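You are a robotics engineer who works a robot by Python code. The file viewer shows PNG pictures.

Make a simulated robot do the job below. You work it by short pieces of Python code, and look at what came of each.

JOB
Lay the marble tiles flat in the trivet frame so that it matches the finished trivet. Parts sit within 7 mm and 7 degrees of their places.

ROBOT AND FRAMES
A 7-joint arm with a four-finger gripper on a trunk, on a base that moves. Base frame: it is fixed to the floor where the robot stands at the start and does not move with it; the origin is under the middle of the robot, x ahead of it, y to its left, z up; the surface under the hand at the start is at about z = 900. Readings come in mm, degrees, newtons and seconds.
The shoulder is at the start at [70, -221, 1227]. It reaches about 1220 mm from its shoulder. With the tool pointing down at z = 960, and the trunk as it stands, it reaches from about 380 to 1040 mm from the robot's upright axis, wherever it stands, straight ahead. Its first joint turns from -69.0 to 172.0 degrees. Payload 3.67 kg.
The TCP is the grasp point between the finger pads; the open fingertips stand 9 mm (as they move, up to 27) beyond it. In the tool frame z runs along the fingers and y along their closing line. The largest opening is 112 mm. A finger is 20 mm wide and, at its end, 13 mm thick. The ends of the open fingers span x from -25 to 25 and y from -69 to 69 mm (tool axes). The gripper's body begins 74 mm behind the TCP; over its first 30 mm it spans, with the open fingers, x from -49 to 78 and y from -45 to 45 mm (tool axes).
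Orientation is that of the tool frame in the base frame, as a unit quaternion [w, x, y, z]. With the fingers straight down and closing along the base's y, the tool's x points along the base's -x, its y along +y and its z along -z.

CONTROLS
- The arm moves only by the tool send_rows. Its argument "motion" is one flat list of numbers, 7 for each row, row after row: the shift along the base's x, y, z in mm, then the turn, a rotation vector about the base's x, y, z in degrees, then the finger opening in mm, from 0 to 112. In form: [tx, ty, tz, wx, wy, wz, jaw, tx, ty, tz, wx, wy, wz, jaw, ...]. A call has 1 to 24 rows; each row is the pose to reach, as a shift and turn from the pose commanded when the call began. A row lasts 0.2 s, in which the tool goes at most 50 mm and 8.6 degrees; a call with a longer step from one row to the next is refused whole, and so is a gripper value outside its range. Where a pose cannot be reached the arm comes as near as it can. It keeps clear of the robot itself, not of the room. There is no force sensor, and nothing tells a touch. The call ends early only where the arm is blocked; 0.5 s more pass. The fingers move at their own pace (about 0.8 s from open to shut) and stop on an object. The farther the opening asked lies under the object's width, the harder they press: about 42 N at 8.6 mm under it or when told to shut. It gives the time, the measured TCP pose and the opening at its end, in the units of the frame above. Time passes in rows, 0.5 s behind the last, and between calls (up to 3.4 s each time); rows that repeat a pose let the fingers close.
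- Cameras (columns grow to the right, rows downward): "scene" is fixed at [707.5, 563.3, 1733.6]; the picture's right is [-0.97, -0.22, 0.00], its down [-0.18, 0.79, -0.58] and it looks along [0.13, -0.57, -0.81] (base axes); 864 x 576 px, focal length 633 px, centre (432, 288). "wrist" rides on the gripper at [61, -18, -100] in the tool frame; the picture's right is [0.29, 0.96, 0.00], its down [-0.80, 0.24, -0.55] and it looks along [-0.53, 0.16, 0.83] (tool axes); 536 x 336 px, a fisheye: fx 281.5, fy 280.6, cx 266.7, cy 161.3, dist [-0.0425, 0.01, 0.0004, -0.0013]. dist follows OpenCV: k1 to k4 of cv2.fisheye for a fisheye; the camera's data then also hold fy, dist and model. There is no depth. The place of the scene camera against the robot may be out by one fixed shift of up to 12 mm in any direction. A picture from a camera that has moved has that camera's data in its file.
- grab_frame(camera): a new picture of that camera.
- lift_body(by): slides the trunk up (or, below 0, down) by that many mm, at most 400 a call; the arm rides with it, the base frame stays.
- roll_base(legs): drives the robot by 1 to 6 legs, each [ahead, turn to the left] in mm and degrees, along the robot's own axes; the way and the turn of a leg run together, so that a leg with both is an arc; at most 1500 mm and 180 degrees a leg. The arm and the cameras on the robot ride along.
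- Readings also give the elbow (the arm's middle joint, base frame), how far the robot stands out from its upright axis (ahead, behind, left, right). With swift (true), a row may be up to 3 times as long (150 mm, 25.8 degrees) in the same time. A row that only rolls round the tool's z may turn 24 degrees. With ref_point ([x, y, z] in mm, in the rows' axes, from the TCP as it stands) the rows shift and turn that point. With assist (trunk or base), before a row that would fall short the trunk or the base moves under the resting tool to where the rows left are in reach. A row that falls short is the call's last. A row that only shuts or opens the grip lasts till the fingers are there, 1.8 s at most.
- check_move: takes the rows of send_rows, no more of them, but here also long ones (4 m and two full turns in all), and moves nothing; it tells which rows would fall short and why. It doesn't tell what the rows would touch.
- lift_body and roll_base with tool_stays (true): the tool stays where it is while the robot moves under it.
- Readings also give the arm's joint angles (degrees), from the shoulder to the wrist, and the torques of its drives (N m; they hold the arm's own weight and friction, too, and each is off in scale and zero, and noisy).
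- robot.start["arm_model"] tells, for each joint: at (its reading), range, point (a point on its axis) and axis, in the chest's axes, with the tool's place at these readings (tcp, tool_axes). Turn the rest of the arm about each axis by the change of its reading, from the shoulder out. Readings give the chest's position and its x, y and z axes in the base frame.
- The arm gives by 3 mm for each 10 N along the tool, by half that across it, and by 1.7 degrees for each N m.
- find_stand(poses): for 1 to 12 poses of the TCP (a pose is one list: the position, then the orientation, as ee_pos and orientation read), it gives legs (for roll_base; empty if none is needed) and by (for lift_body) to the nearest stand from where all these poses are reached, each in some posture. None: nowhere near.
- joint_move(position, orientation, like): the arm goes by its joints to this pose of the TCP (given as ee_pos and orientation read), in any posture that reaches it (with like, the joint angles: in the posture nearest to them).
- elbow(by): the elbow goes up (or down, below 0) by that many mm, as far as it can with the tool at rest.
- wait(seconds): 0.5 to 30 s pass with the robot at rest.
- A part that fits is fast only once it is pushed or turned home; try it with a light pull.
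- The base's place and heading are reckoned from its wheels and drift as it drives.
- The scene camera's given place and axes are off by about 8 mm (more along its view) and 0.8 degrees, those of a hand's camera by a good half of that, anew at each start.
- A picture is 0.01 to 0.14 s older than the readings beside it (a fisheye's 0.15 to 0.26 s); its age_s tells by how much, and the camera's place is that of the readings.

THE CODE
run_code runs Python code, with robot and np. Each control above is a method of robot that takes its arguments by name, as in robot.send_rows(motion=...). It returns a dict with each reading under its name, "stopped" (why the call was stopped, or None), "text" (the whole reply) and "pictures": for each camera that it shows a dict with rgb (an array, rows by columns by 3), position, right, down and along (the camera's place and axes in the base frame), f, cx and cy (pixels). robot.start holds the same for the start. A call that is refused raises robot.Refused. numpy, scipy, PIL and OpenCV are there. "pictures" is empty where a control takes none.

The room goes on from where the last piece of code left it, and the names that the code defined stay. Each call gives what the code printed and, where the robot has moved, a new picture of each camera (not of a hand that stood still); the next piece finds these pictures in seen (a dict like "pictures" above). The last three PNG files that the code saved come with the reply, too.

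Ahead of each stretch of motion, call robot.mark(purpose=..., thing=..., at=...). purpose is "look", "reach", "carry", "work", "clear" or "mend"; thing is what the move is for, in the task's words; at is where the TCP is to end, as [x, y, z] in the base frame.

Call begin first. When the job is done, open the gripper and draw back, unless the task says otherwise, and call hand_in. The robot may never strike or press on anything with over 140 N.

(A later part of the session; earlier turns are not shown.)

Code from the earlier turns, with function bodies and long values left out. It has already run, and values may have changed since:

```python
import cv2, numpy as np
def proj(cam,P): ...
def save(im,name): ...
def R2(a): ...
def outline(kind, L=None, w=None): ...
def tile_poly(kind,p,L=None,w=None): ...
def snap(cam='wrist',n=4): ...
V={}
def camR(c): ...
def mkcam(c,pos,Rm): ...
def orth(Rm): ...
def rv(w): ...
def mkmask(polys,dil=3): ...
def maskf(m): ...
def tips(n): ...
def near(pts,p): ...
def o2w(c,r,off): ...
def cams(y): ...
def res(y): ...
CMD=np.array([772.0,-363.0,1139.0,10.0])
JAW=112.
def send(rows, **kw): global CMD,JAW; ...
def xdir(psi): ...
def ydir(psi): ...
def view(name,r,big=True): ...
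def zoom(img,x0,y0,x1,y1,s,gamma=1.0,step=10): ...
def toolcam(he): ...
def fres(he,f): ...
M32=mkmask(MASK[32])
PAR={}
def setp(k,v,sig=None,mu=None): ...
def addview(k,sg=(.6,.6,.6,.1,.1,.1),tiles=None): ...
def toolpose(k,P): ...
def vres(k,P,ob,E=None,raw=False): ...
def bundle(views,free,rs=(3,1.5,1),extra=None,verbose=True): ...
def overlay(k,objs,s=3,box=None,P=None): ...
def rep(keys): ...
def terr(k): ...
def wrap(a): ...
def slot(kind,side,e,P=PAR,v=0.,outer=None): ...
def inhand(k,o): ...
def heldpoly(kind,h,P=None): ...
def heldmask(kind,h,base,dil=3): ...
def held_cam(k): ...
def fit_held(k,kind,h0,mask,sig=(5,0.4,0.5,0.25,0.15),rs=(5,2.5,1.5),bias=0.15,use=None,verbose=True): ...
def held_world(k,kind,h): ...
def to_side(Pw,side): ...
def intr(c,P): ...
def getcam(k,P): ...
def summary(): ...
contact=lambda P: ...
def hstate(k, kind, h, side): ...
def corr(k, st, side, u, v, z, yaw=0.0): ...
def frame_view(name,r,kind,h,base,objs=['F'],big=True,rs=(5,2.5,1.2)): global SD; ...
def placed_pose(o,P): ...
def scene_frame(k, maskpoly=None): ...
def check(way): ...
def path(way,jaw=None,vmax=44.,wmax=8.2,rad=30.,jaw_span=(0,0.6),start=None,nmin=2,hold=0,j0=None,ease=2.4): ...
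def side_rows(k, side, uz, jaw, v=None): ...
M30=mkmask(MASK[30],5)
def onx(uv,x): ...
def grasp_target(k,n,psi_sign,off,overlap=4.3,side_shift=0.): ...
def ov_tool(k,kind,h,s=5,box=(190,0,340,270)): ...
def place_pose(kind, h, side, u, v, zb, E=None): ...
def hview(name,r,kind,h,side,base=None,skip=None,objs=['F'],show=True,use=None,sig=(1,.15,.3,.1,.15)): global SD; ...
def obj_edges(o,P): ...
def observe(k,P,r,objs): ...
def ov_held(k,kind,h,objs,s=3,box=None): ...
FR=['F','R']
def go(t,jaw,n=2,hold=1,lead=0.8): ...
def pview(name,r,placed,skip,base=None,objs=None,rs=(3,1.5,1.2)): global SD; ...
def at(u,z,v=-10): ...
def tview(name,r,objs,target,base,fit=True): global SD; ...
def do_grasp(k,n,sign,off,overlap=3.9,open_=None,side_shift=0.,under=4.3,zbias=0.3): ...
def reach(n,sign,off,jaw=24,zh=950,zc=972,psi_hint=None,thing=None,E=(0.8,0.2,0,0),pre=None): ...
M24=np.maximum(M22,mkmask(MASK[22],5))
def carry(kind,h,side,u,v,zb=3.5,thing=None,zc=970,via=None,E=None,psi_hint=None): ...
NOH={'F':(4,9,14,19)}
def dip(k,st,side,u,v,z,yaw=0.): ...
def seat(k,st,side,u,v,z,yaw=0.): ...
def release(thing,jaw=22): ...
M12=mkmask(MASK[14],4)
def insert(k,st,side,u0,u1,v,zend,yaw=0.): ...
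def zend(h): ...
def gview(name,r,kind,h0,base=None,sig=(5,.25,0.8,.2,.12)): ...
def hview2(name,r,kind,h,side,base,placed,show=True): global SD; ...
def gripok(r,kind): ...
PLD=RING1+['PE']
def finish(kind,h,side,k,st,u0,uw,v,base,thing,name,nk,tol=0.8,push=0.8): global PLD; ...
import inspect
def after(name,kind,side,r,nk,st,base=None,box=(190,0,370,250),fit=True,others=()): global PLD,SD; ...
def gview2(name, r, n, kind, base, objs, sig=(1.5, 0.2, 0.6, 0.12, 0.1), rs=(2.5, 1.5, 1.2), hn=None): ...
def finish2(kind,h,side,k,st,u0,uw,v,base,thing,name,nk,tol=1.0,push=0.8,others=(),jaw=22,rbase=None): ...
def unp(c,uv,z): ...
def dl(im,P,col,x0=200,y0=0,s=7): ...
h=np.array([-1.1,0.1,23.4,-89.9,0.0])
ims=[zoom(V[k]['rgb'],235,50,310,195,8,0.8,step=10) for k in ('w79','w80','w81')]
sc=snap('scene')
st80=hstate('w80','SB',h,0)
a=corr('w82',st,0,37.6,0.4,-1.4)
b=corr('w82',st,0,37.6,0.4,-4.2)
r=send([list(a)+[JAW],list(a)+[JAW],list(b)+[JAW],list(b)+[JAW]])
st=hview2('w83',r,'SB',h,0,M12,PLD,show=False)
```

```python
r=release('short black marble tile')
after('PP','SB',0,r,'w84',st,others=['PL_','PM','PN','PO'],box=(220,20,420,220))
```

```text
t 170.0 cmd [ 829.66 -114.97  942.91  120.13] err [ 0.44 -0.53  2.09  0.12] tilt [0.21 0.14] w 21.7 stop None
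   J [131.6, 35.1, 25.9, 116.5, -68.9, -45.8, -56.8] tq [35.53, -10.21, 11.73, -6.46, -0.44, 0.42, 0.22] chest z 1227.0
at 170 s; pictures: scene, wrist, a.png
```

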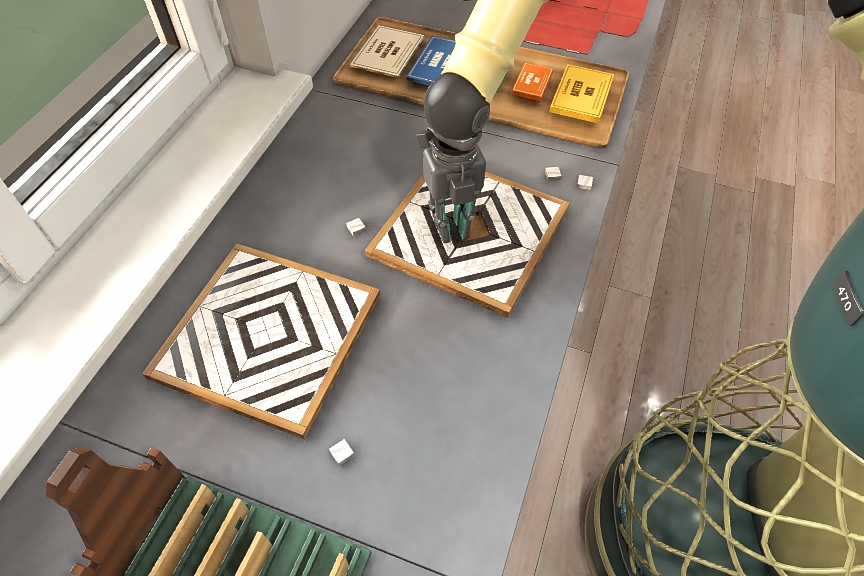

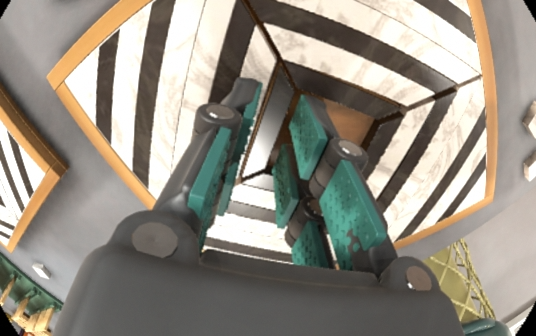

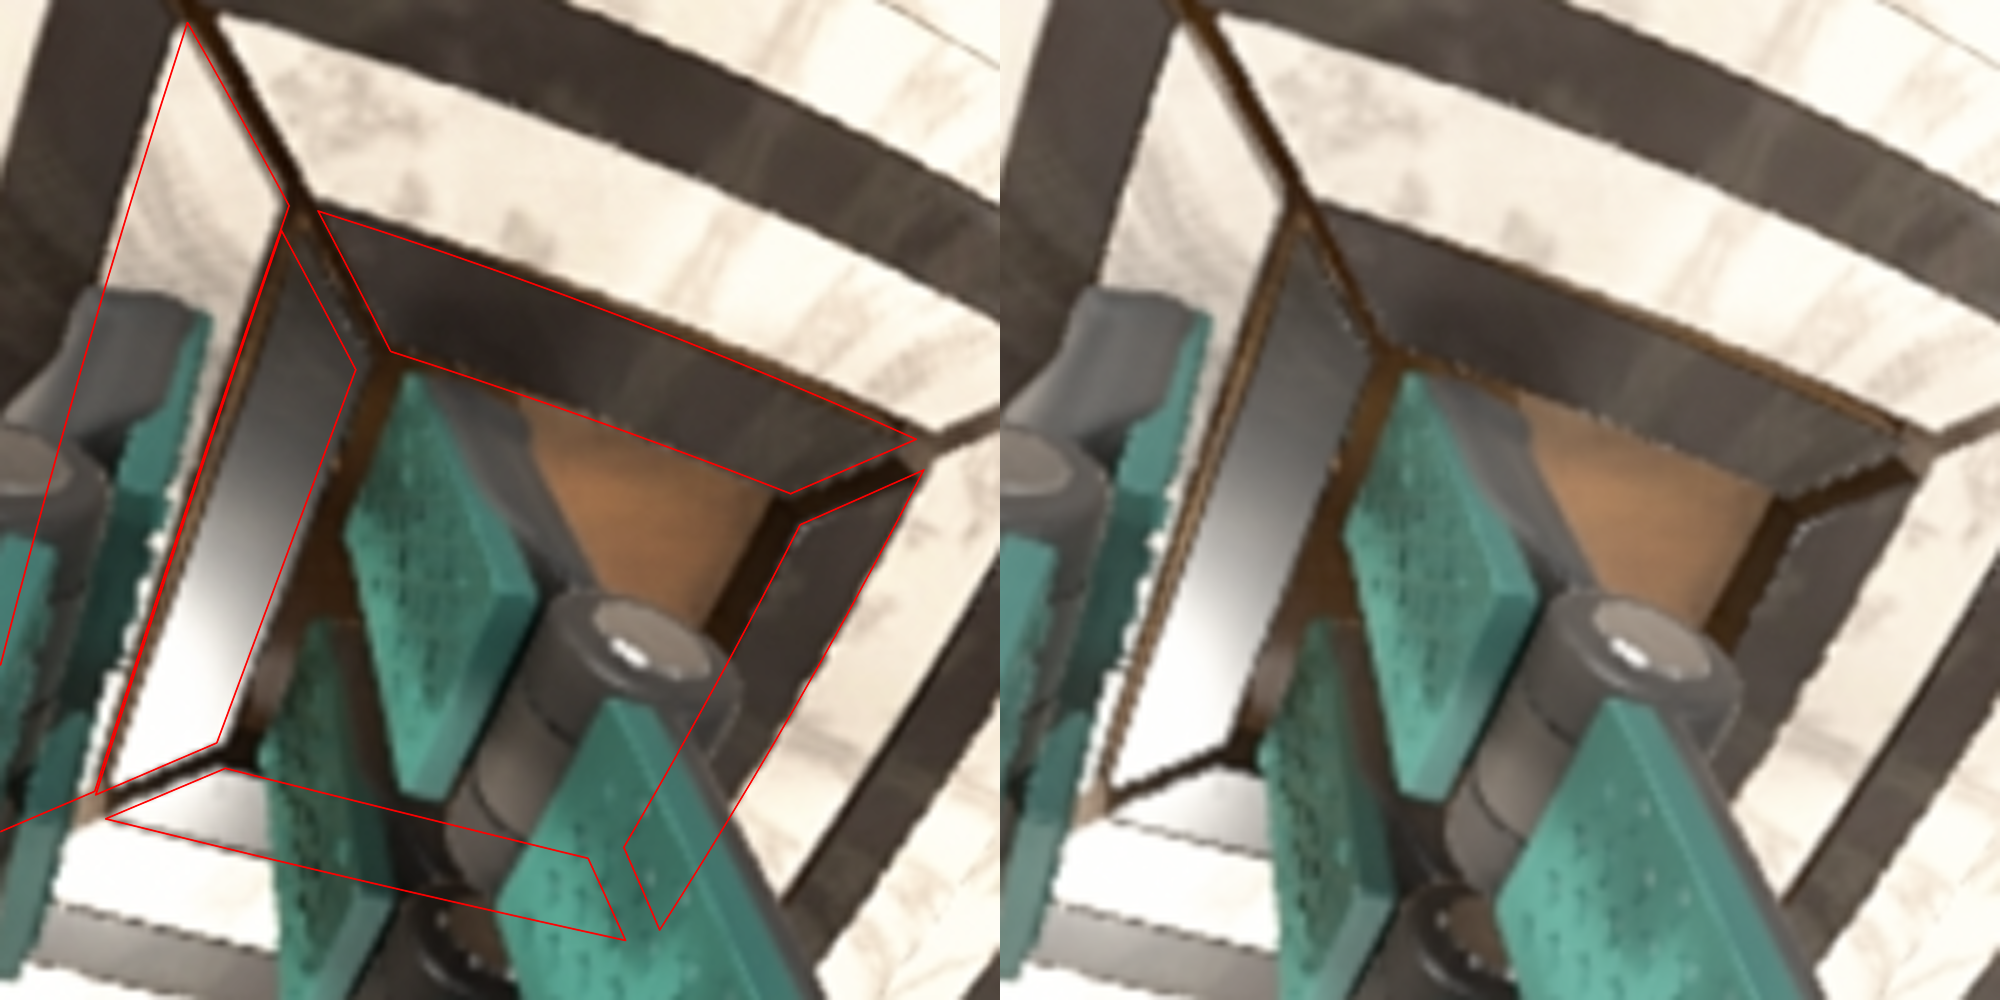

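```python
PAR['PP']=np.array([37.6,0.4,0.2]);PAR['PL_']=np.array([54.3,-1.1,0.]);PAR['PM']=np.array([38.0,0.5,-0.3])
sc=snap('scene',n=12);cs=getcam('s',PAR)
rc=unp(cs,[[265.5,330]],916.5)[0];print(rc)
cor=unp(cs,[[237,245],[379,289],[305,432],[144,373]],916.5);print(cor,cor.mean(0))
ang=np.degrees(np.arctan2(*(cor[0]-cor[1])[[1,0]]));print(ang)
def rect(cam,cen,ang,half,z,s=8):
    g=np.arange(-half,half,1/s);A,B=np.meshgrid(g,-g)
    P=np.c_[A.ravel(),B.ravel()]@R2(ang).T+cen[:2]
    uv=proj(cam,np.c_[P,np.full(len(P),z)]).reshape(len(g),len(g),2).astype(np.float32)
    return cv2.remap(np.asarray(cam['rgb'],np.float32),uv[...,0],uv[...,1],cv2.INTER_CUBIC)
c0=cor.mean(0);best=[]
for k in V:
    if k[0]!='w' or 'v'+k not in PAR or 'Rt' not in V[k]: continue
    cam=getcam(k,PAR);d=c0-cam['position']
    if d@cam['along']<0.2*np.linalg.norm(d): continue
    uv=proj(cam,c0)
    if 10<uv[0]<526 and 10<uv[1]<326: best.append((round(float(np.linalg.norm(d))),k,np.round(uv).tolist()))
print(sorted(best)[:12])
cs2=dict(cs);cs2['rgb']=sc['rgb']
im=rect(cs2,c0,ang+45,45,916.5,8);save(np.clip((im-170)*3,0,255),'a.png')
```

```text
[1055.14945674  134.93992925  916.5       ]
[[1159.21422821   -4.97191465  916.5       ]
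 [ 913.43773646   27.00074264  916.5       ]
 [ 945.89520334  271.10727161  916.5       ]
 [1194.35280619  239.18901342  916.5       ]] [1053.22499355  133.08127825  916.5       ]
-7.411889799679994
[(238, 'w39', [10.0, 90.0]), (252, 'w18', [507.0, 149.0]), (289, 'w24', [29.0, 189.0]), (309, 'w44', [285.0, 323.0]), (318, 'w43', [283.0, 308.0]), (385, 'w35', [145.0, 309.0]), (413, 'w30', [61.0, 278.0]), (679, 'w2', [450.0, 321.0]), (706, 'w1', [399.0, 274.0]), (902, 'w0', [413.0, 300.0])]
at 170 s; pictures: a.png
```

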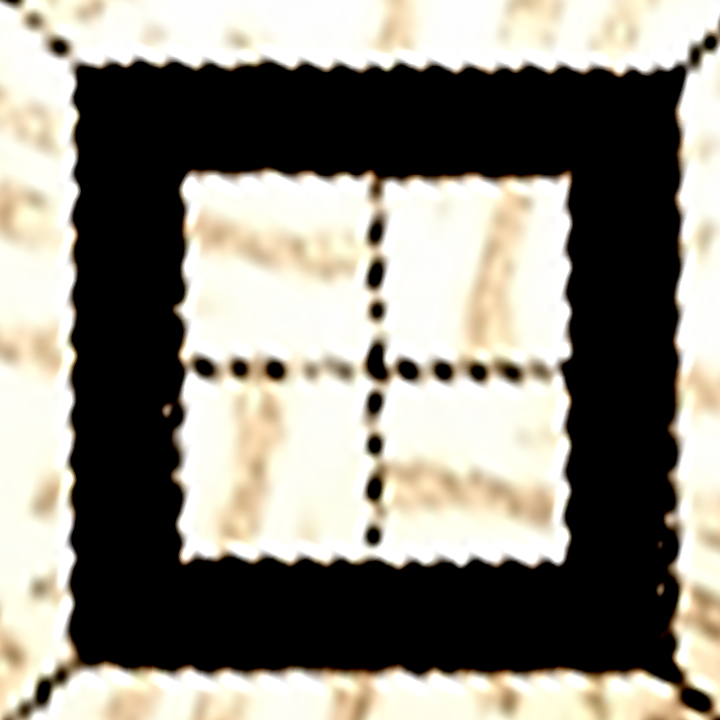

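```python
rows=[]
for n,ks in (('Q1',['w78','w79']),('Q2',['w64','w66']),('Q3',['w50','w76']),('Q4',['w50','w76'])):
    col=[]
    for cam in [cs2]+[getcam(k,PAR) for k in ks]:
        im=rect(cam,PAR[n],PAR[n][2],16,908.3,10);c=im[60:260,60:260].mean(2);lo,hi=np.percentile(c,1),np.percentile(c,99)
        col.append(np.clip((im-(lo-(hi-lo)*0.3))/((hi-lo)*1.4+1e-3)*255,0,255))
    rows.append(np.vstack(col))
save(np.hstack(rows),'a.png')
for n in ('Q1','Q2','Q3','Q4'): print(n,PAR[n])
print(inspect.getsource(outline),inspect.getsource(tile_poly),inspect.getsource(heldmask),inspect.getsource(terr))
print(type(M30),np.shape(M30))
```

```text
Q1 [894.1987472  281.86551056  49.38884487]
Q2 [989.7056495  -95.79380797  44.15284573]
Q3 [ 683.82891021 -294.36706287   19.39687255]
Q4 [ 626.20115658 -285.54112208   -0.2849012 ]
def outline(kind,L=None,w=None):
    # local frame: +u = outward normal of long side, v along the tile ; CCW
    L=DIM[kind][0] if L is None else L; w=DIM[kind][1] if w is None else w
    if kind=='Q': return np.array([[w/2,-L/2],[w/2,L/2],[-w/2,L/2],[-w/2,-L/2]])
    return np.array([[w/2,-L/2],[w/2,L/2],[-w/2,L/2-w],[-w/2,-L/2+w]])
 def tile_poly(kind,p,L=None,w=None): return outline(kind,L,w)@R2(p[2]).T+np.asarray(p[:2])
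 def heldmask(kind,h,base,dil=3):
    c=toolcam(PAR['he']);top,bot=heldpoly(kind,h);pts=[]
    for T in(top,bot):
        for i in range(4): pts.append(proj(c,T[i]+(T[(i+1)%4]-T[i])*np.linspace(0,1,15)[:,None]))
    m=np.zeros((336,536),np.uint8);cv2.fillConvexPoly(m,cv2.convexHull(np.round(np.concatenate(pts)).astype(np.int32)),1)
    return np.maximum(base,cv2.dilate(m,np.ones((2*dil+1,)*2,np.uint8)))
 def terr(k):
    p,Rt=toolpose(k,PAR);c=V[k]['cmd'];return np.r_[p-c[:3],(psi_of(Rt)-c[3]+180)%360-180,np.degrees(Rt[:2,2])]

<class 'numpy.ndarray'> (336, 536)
at 170 s; pictures: a.png
```

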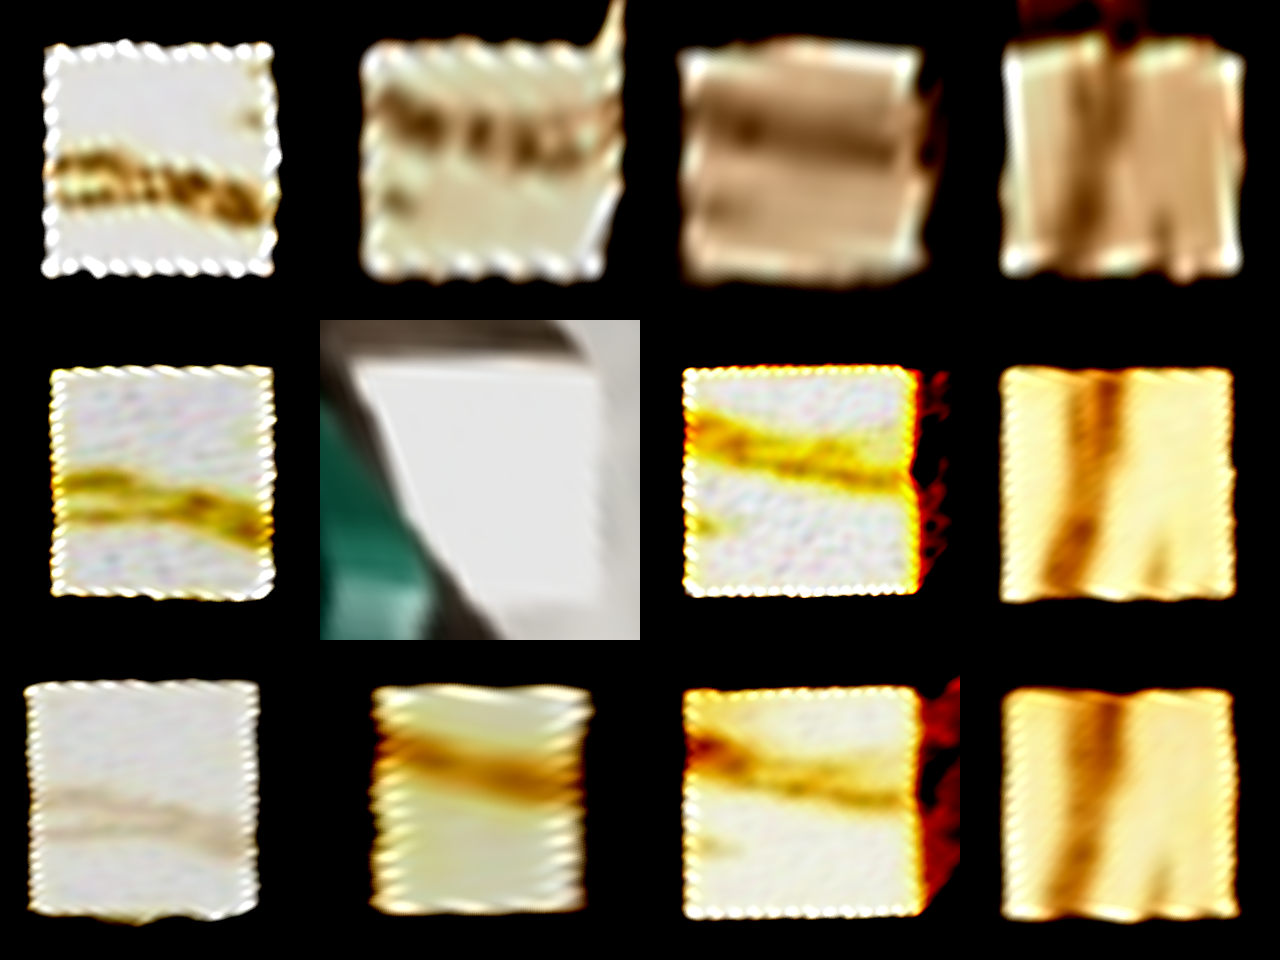

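```python
PAR['dQ']=np.array([23.7,23.8])
for n,a,b in (('Q1',139.4,119.8),('Q2',134.2,119.8),('Q4',89.7,119.8),('Q3',109.4,29.8)):
    p=PAR[n];print(n,check([[CMD[0],CMD[1],972,CMD[3]],[p[0],p[1],972,a],[p[0],p[1],930,a],[p[0],p[1],970,a],[802,-130,970,b],[802,-130,944,b]]))
r=reach('Q1',1,0,jaw=32,thing='square white marble tile',E=(0.5,0.3,0,0))
tview('w85',r,['Q1'],'Q1',M32)
```

```text
Q1 every row is in reach
Q2 every row is in reach
Q4 every row is in reach
Q3 every row is in reach
14 rows, psi 139.4
t 173.2 cmd [893.7  281.57 950.   139.39] err [-1.4   0.73  1.5   0.01] tilt [-0.15 -0.07] w 31.7 stop None
   J [113.5, 1.9, 48.5, 81.9, -55.3, -57.7, -68.8] tq [51.43, 6.85, 12.84, -9.8, -0.36, 0.23, 0.16] chest z 1228.6
w85 Q1:75/0.37
terr [ 0.28  2.34  1.86 -0.02 -0.08 -0.06] sd [0.8  0.78 0.92 0.12 0.12 0.19] Q1 [893.83 281.35  49.3 ] [-0.37 -0.52 -0.09]
at 173 s; pictures: scene, wrist, w.png
```

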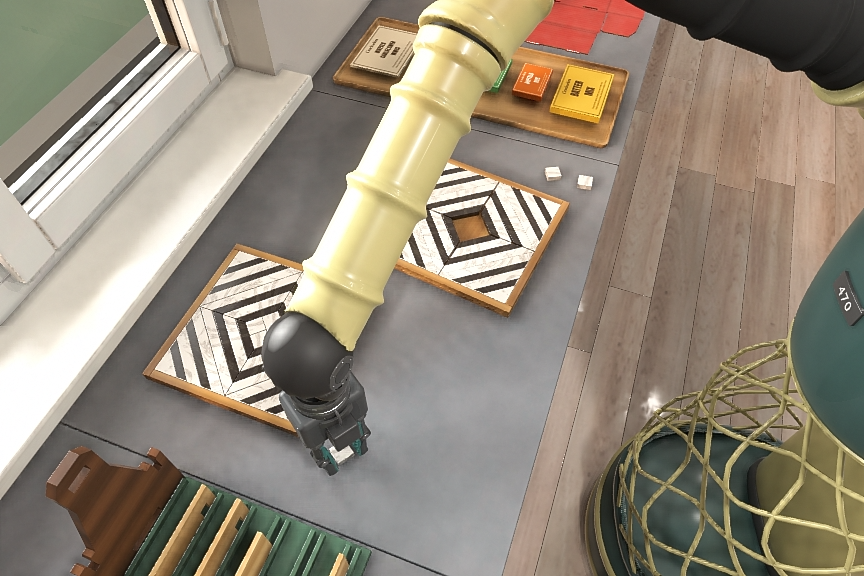

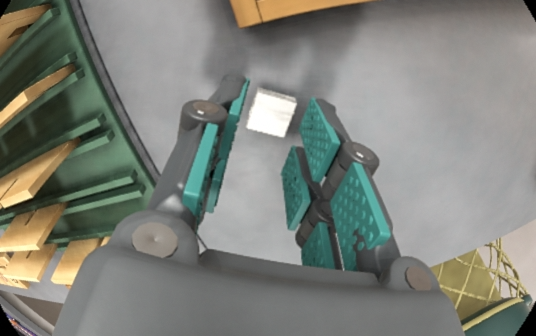

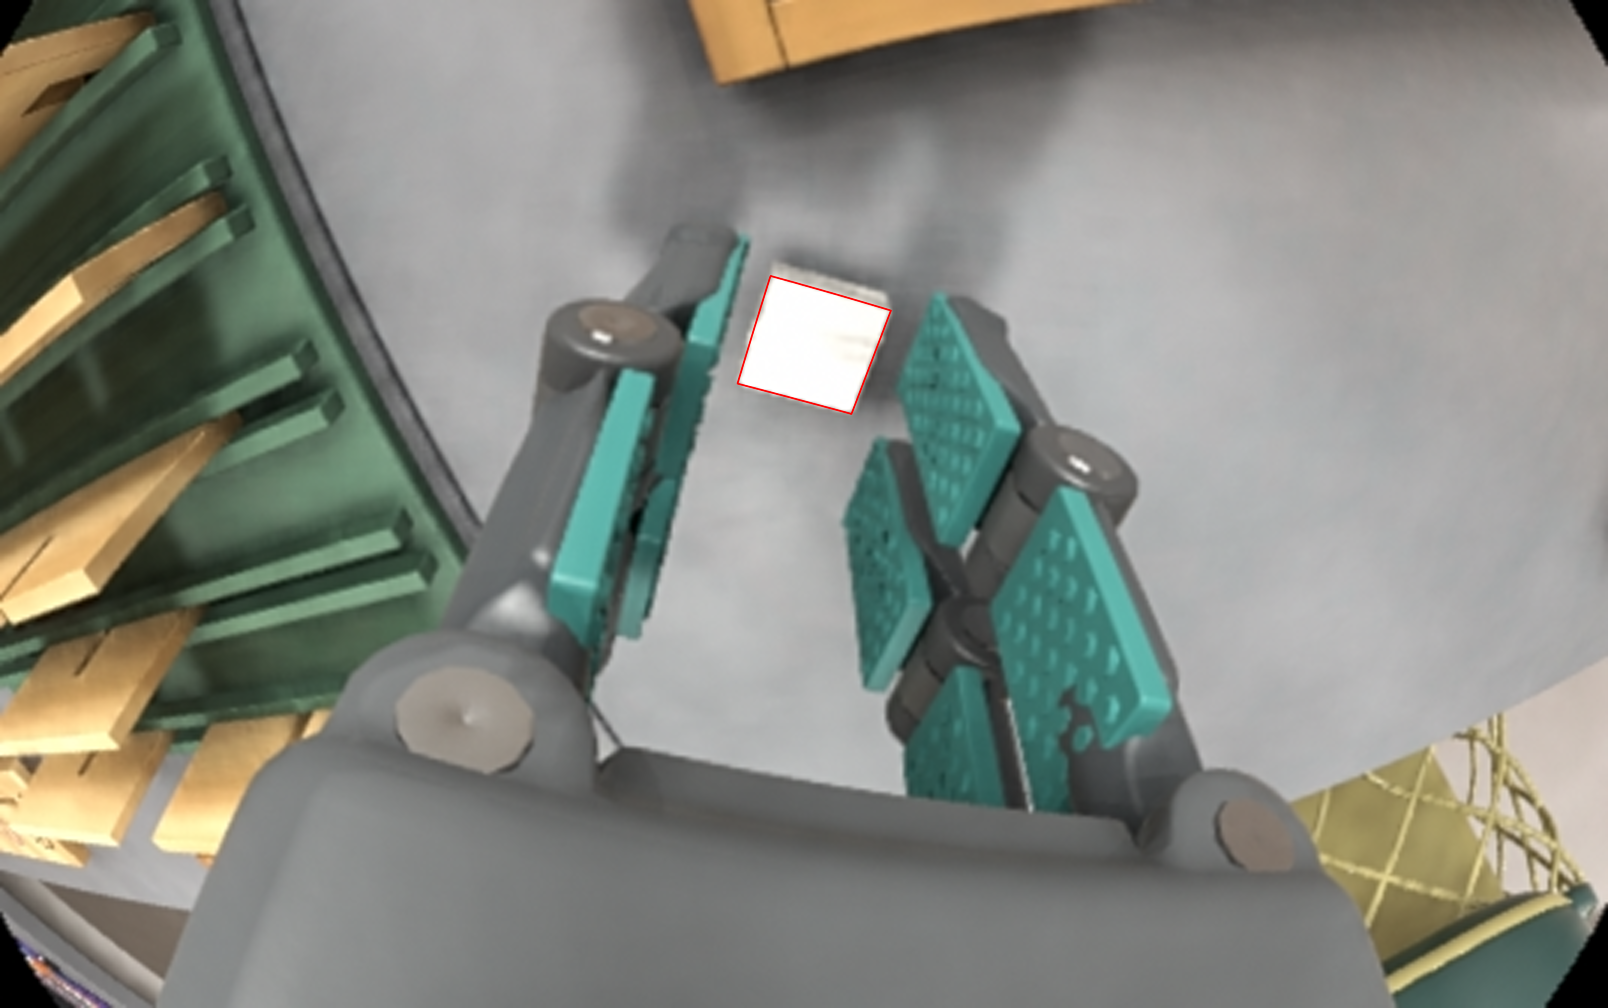

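```python
r=do_grasp('w85','Q1',1,0,overlap=3.8,zbias=0.6)
def qview(name,r,n,hn):
    view(name,r,False);addview(name);V[name]['mask']=M24
    print(inhand(name,n))
    h=fit_held(name,'Q',np.array([0,0.05,23.2,hn+0.1,0]),M24,sig=(2,.15,0.8,.15,.1),rs=(4,2,1.2),bias=0.2);save(ov_tool(name,'Q',h,6,(230,60,330,190)),'a.png');print(gripok(r,'Q'));return h
h=qview('w86',r,'Q1',-90)
```

```text
move [ -0.15  -2.56 -19.69  -0.07]
t 174.9 cmd [893.55 279.01 930.31 139.32] err [ 0.95  1.59  0.99 -0.03] tilt [-0.15 -0.07] w 24.2 stop None
   J [112.1, 2.0, 48.1, 81.8, -56.5, -56.7, -68.4] tq [50.39, 7.13, 13.29, -9.9, -0.34, 0.07, 0.3] chest z 1226.8
(array([-0.94220576,  0.15011116, 22.48652575]), np.float64(-90.04739503288656))
held [ -3.     0.05  24.38 -89.93  -0.03] +- [0.24 0.15 0.45 0.15 0.1 ] [([-1.0, -0.0], 11, 0.11, 0.13), ([1.0, 0.0], 11, 0.12, 0.21)]
True
at 175 s; pictures: scene, wrist, a.png
```

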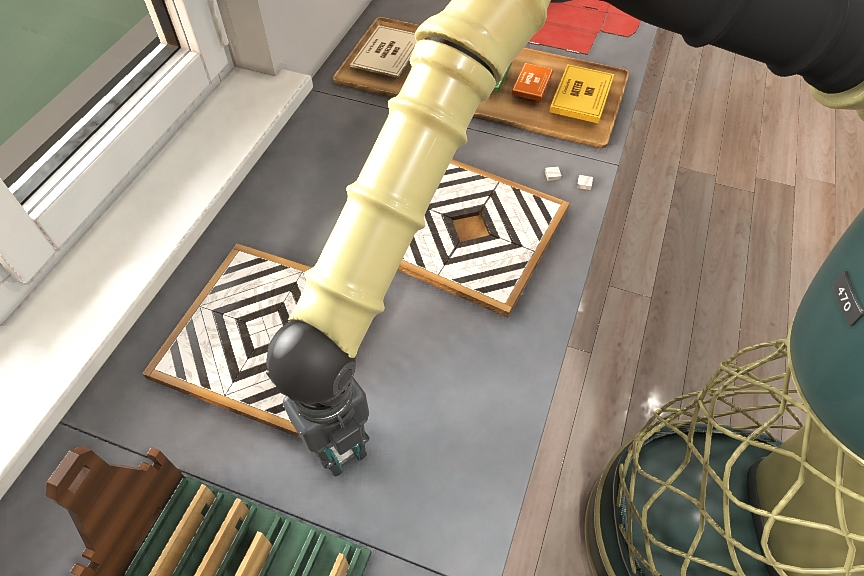

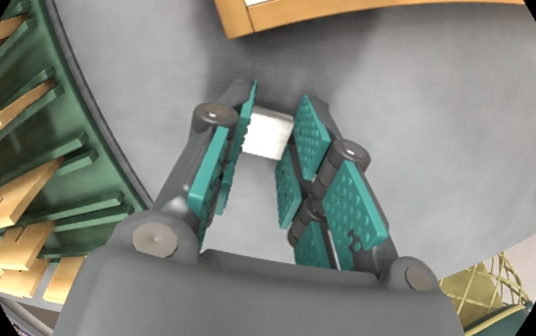

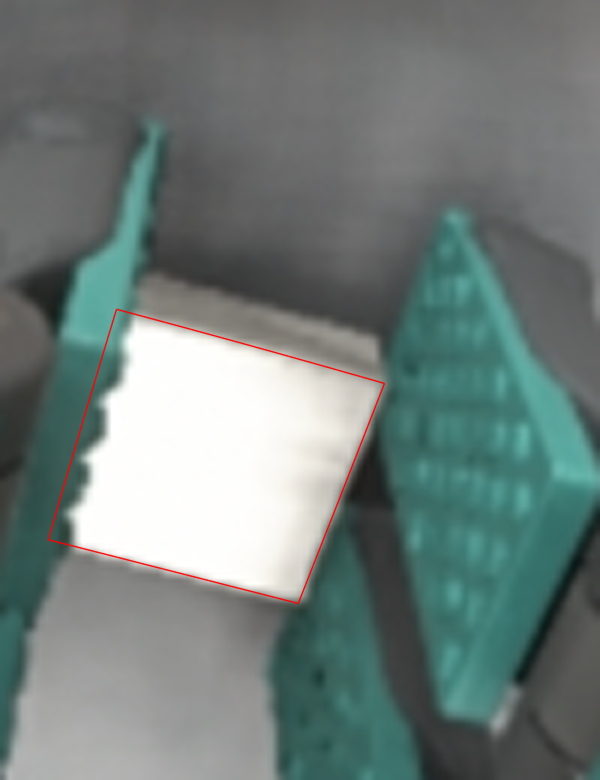

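```python
PAR['dQ']=np.array([23.8,23.85])
h=fit_held('w86','Q',np.array([-2.5,0.05,23.4,-89.9,0]),M24,sig=(2,.15,0.1,.15,.1),rs=(2,1.2),bias=0.2)
r=carry('Q',h,0,23.3,-11.6,thing='square white marble tile')
st=hview2('w87',r,'Q',h,0,M24,PLD)
h2=fit_held('w87','Q',h,M24,sig=(2,.15,0.1,.15,.1),rs=(1.5,1.2),bias=0.2)
```

```text
held [ -2.53   0.05  23.45 -89.91  -0.06] +- [0.08 0.15 0.1  0.15 0.1 ] [([-1.0, -0.0], 10, 0.33, 0.13), ([1.0, 0.0], 11, 0.31, 0.22)]
14 rows to [ 818.5 -137.4  952.3  119.9]
t 178.1 cmd [ 818.51 -137.4   952.29  119.87] err [1.19 0.4  0.41 0.13] tilt [-0.21 -0.14] w 24.2 stop None
   J [133.6, 37.6, 24.5, 118.3, -69.6, -46.9, -57.5] tq [36.87, -10.36, 13.18, -6.76, -0.34, 0.06, 0.15] chest z 1227.2
w87 F:480/0.12 R:524/0.18
terr [ 1.32  0.81  0.87  0.06 -0.23 -0.1 ] sd [0.07 0.07 0.04] state u,v,yaw,z,dz [ 23.81 -11.47   0.06   3.47   0.12]
held [ -2.73   0.05  23.52 -89.91  -0.14] +- [0.08 0.15 0.1  0.15 0.1 ] [([-1.0, -0.0], 10, 0.65, 0.16), ([1.0, 0.0], 11, 0.38, 0.15)]
at 178 s; pictures: scene, wrist, w.png
```

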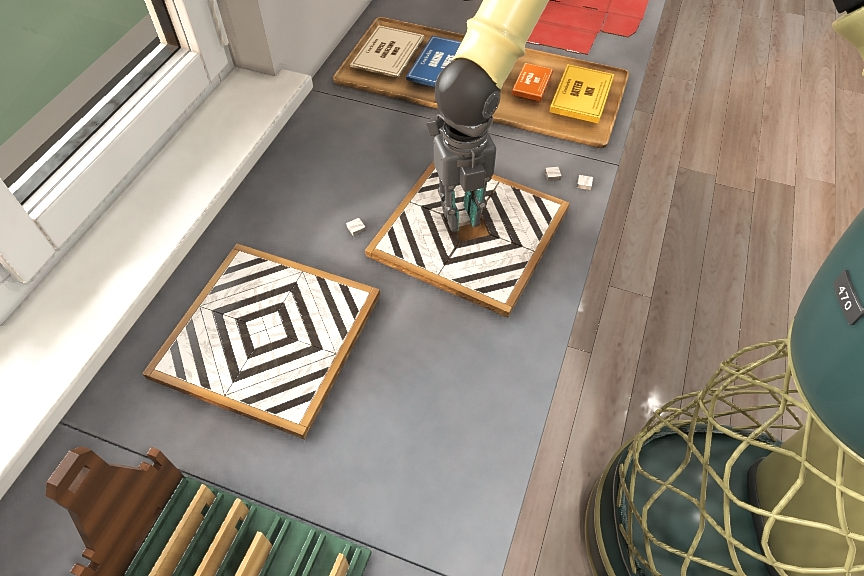

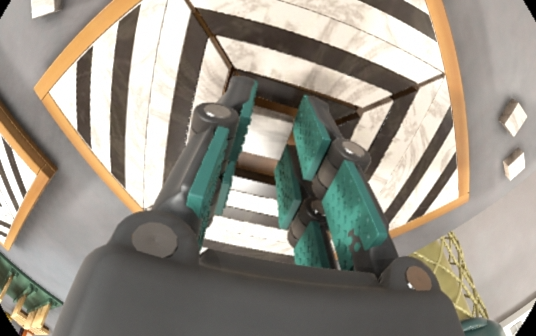

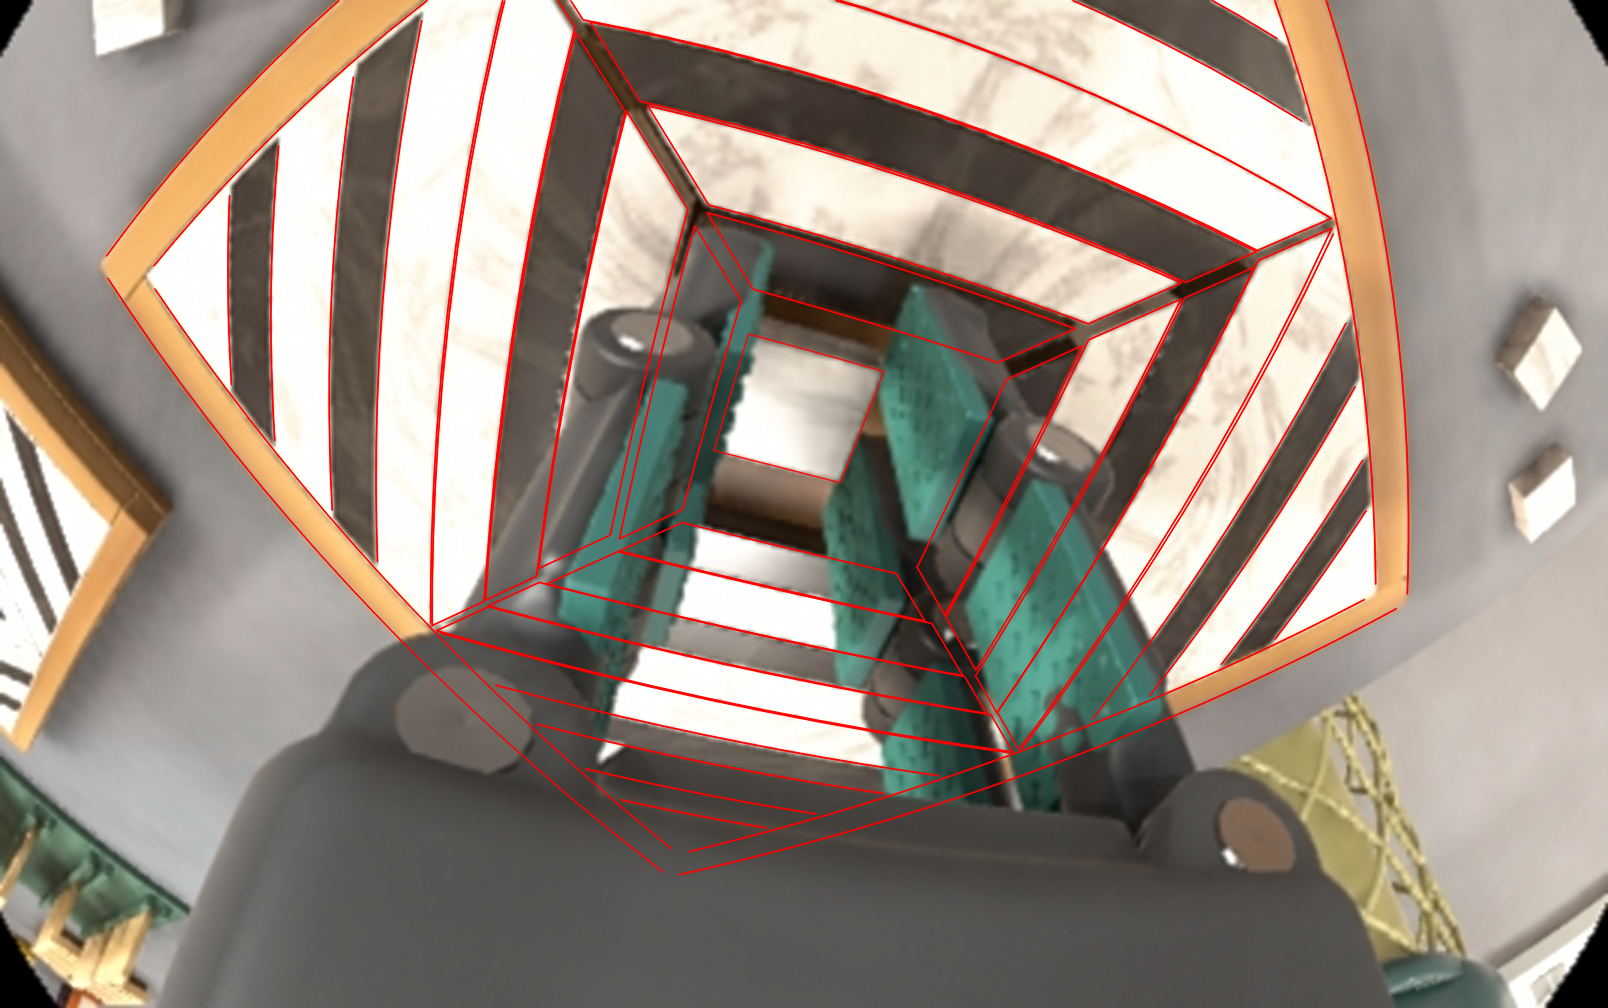

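```python
def insertq(k,st,side,u0,v0,u1,v1,zend,yaw=0.):
    a=corr(k,st,side,u0,v0,-2.3,yaw);b=corr(k,st,side,u1,v1,zend,yaw);c=CMD.copy();j=JAW;print('move',np.round(a-c,2),np.round(b-c,2))
    return send([[*a[:2],c[2]+(a[2]-c[2])*0.25,a[3],j],[*a[:2],c[2]+(a[2]-c[2])*0.65,a[3],j],list(a+(b-a)*[0,0,.5,0])+[j],list(a+(b-a)*[.6,.6,1,1])+[j],list(b)+[j],list(b)+[j]])
def qlook(k,r,h,side):
    st=hview2(k,r,'Q',h,side,M24,PLD,show=False);box=(210,60,370,200)
    save(np.hstack([ov_held(k,'Q',h,FR+PLD,6,box),zoom(V[k]['rgb'],*box,6,0.8,step=1000)]),'b.png');return st
r=insertq('w87',st,0,23.6,-11.6,26.7,-14.9,-4.5)
st=qlook('w88',r,h,0)
```

```text
move [-0.13 -0.21 -5.77 -0.06] [ 4.2  -1.53 -7.97 -0.06]
t 179.3 cmd [ 822.71 -138.93  944.32  119.81] err [-0.81  0.33  1.18  0.19] tilt [-0.21 -0.14] w 24.2 stop None
   J [132.9, 37.5, 24.2, 117.8, -69.9, -46.3, -57.7] tq [37.75, -10.49, 11.99, -6.04, -0.66, -0.18, 0.32] chest z 1227.2
w88 F:461/0.12 R:526/0.15
terr [-0.67  1.48  1.08  0.21 -0.21 -0.08] sd [0.06 0.07 0.04] state u,v,yaw,z,dz [ 25.31 -13.3    0.15  -4.28   0.1 ]
at 179 s; pictures: scene, wrist, b.png
```

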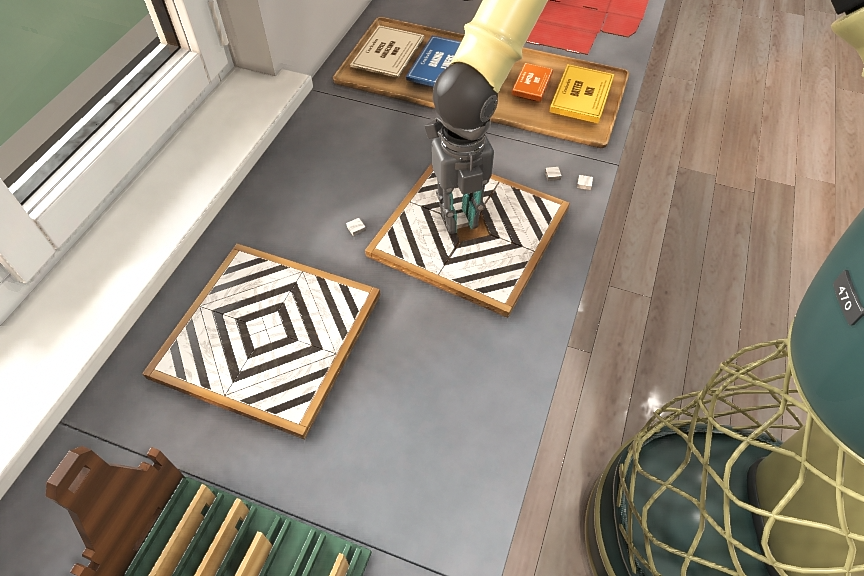

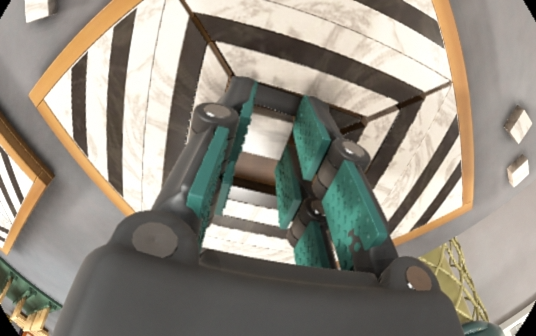

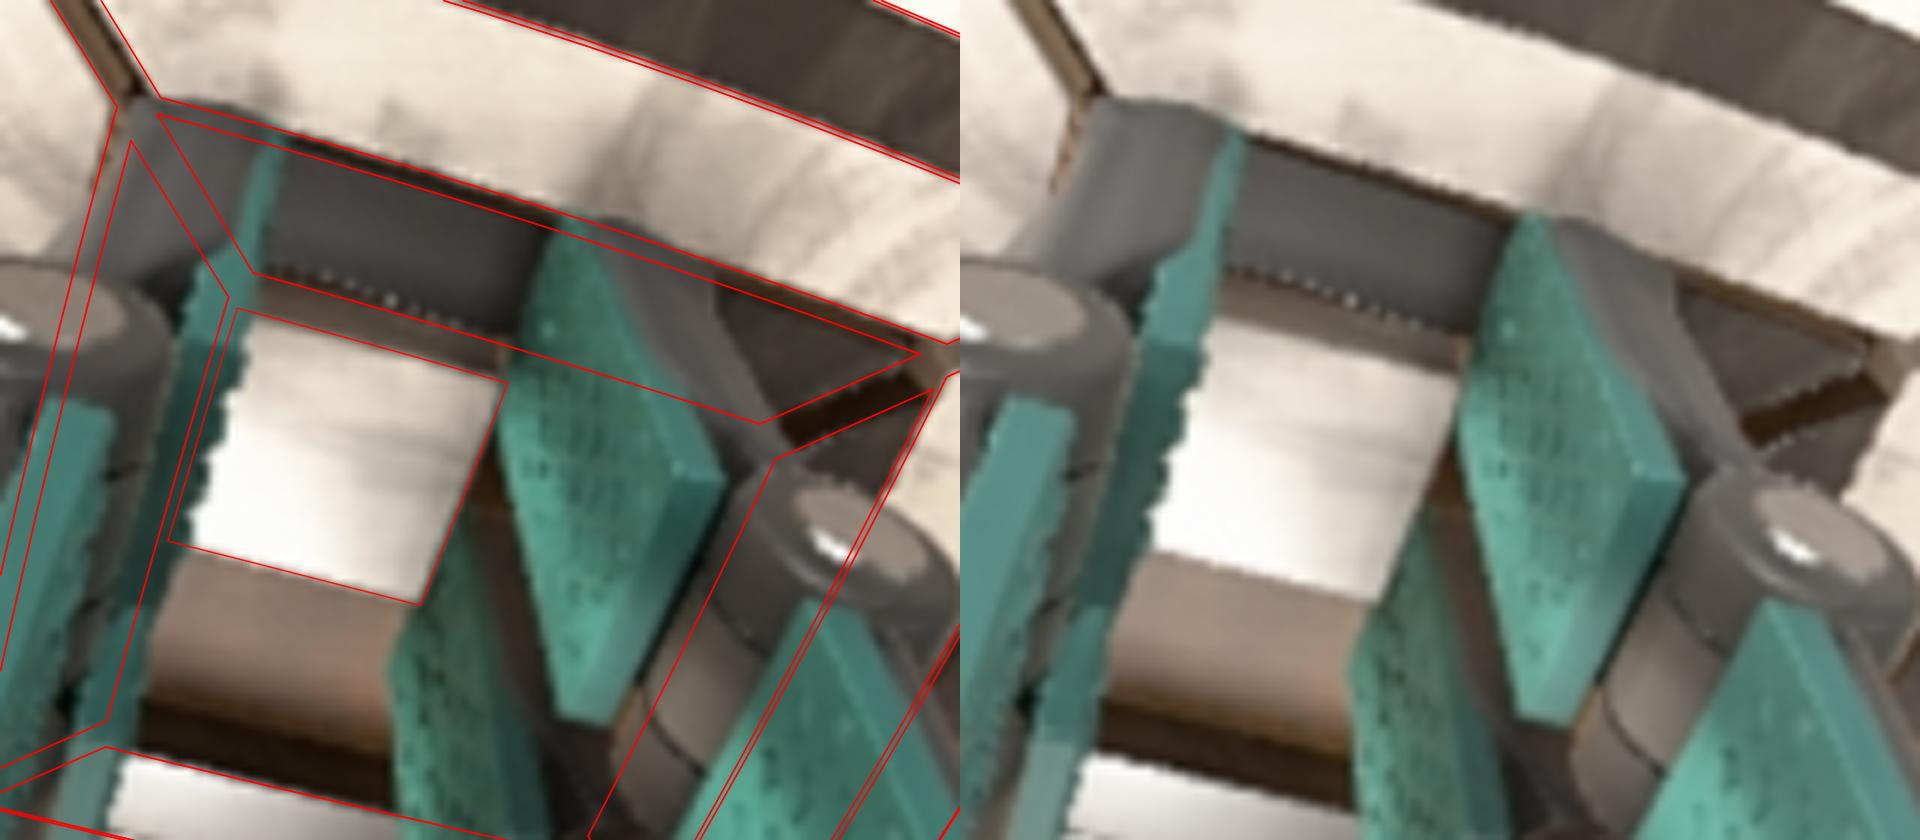

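```python
t=corr('w88',st,0,26.5,-14.4,-4.5)
r=send([list(t)+[JAW],list(t)+[JAW],list(t)+[32],list(t)+[32]])
after('QA','Q',0,r,'w89',[26.3,-14.3],base=M32,others=['PP','PM','PO','PN'],box=(200,40,390,220))
```

```text
t 180.4 cmd [ 824.27 -139.27  944.1   119.66] err [ 1.13  0.57  0.7  -0.17] tilt [ 0. -0.] w 31.8 stop None
   J [132.8, 37.3, 24.2, 117.5, -69.9, -46.1, -57.4] tq [34.15, -10.09, 10.98, -5.52, -0.03, -0.26, 0.18] chest z 1227.2
at 180 s; pictures: scene, wrist, a.png
```

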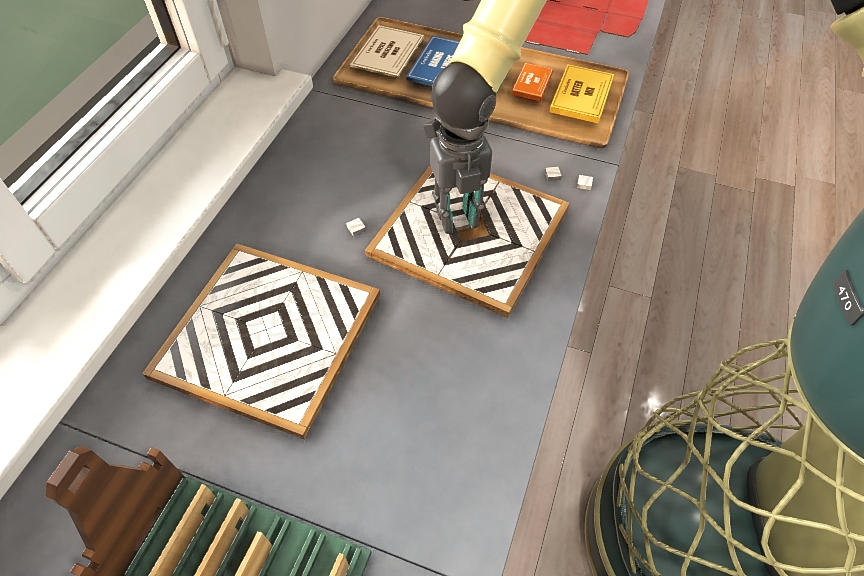

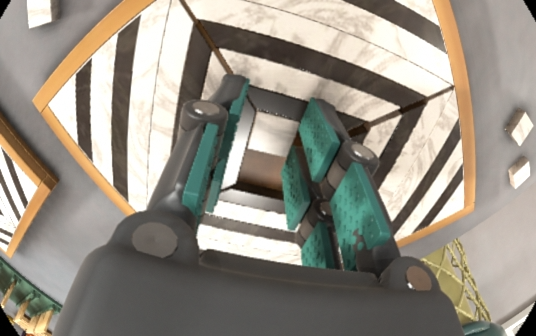

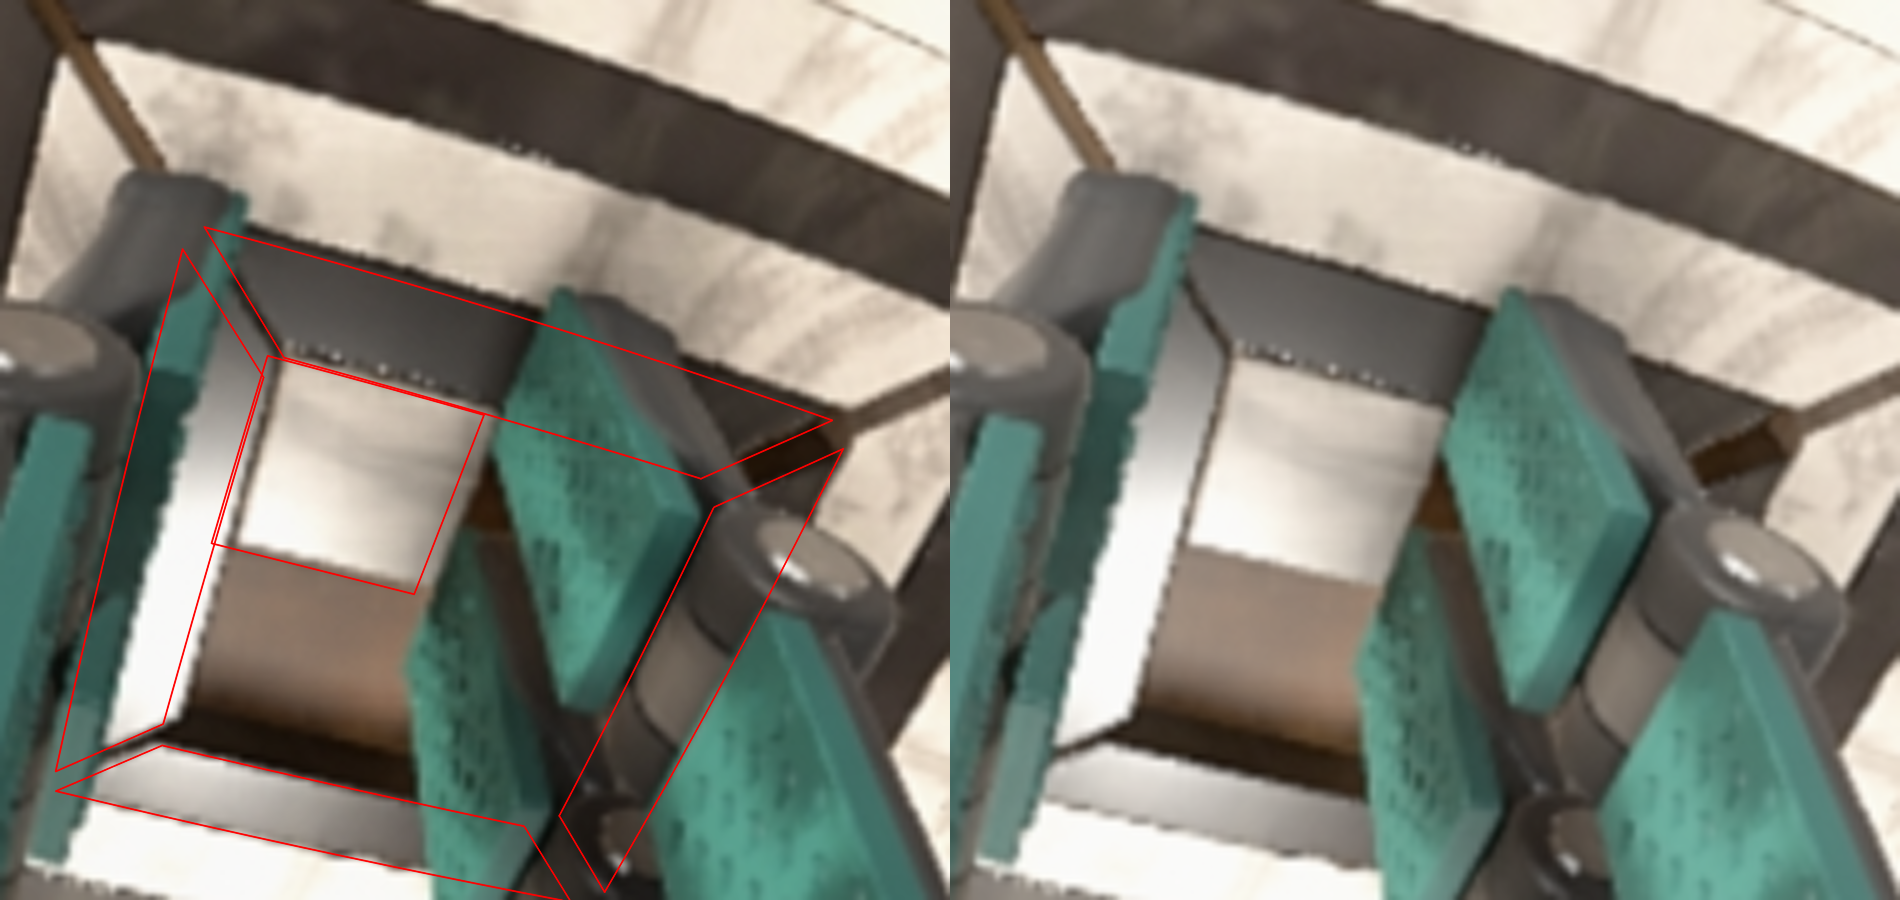

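```python
view('w90',r,False);V['w90']['mask']=M32;V['w90']['skip']=dict(NOH);addview('w90',(1.5,1.5,1.5,.12,.12,.2))
SD=bundle({'w90':FR},['vw90','bw90'],rs=(5,2.5,1.2));print(terr('w90'),terr('w89'))
save(ov_held('w90',None,None,FR+PLD,4,(120,0,480,270)),'a.png')
sc=snap('scene');save(zoom(sc['rgb'],420,185,520,275,10,0.8,step=1000),'b.png')
```

```text
w90 F:470/0.12 R:532/0.18
[ 1.77746088  1.19365     1.29828397 -0.11504064  0.0032951  -0.06768087] [ 1.78625382  1.22760165  1.28628047 -0.09851468 -0.00563352 -0.07568429]
at 180 s; pictures: a.png, b.png
```

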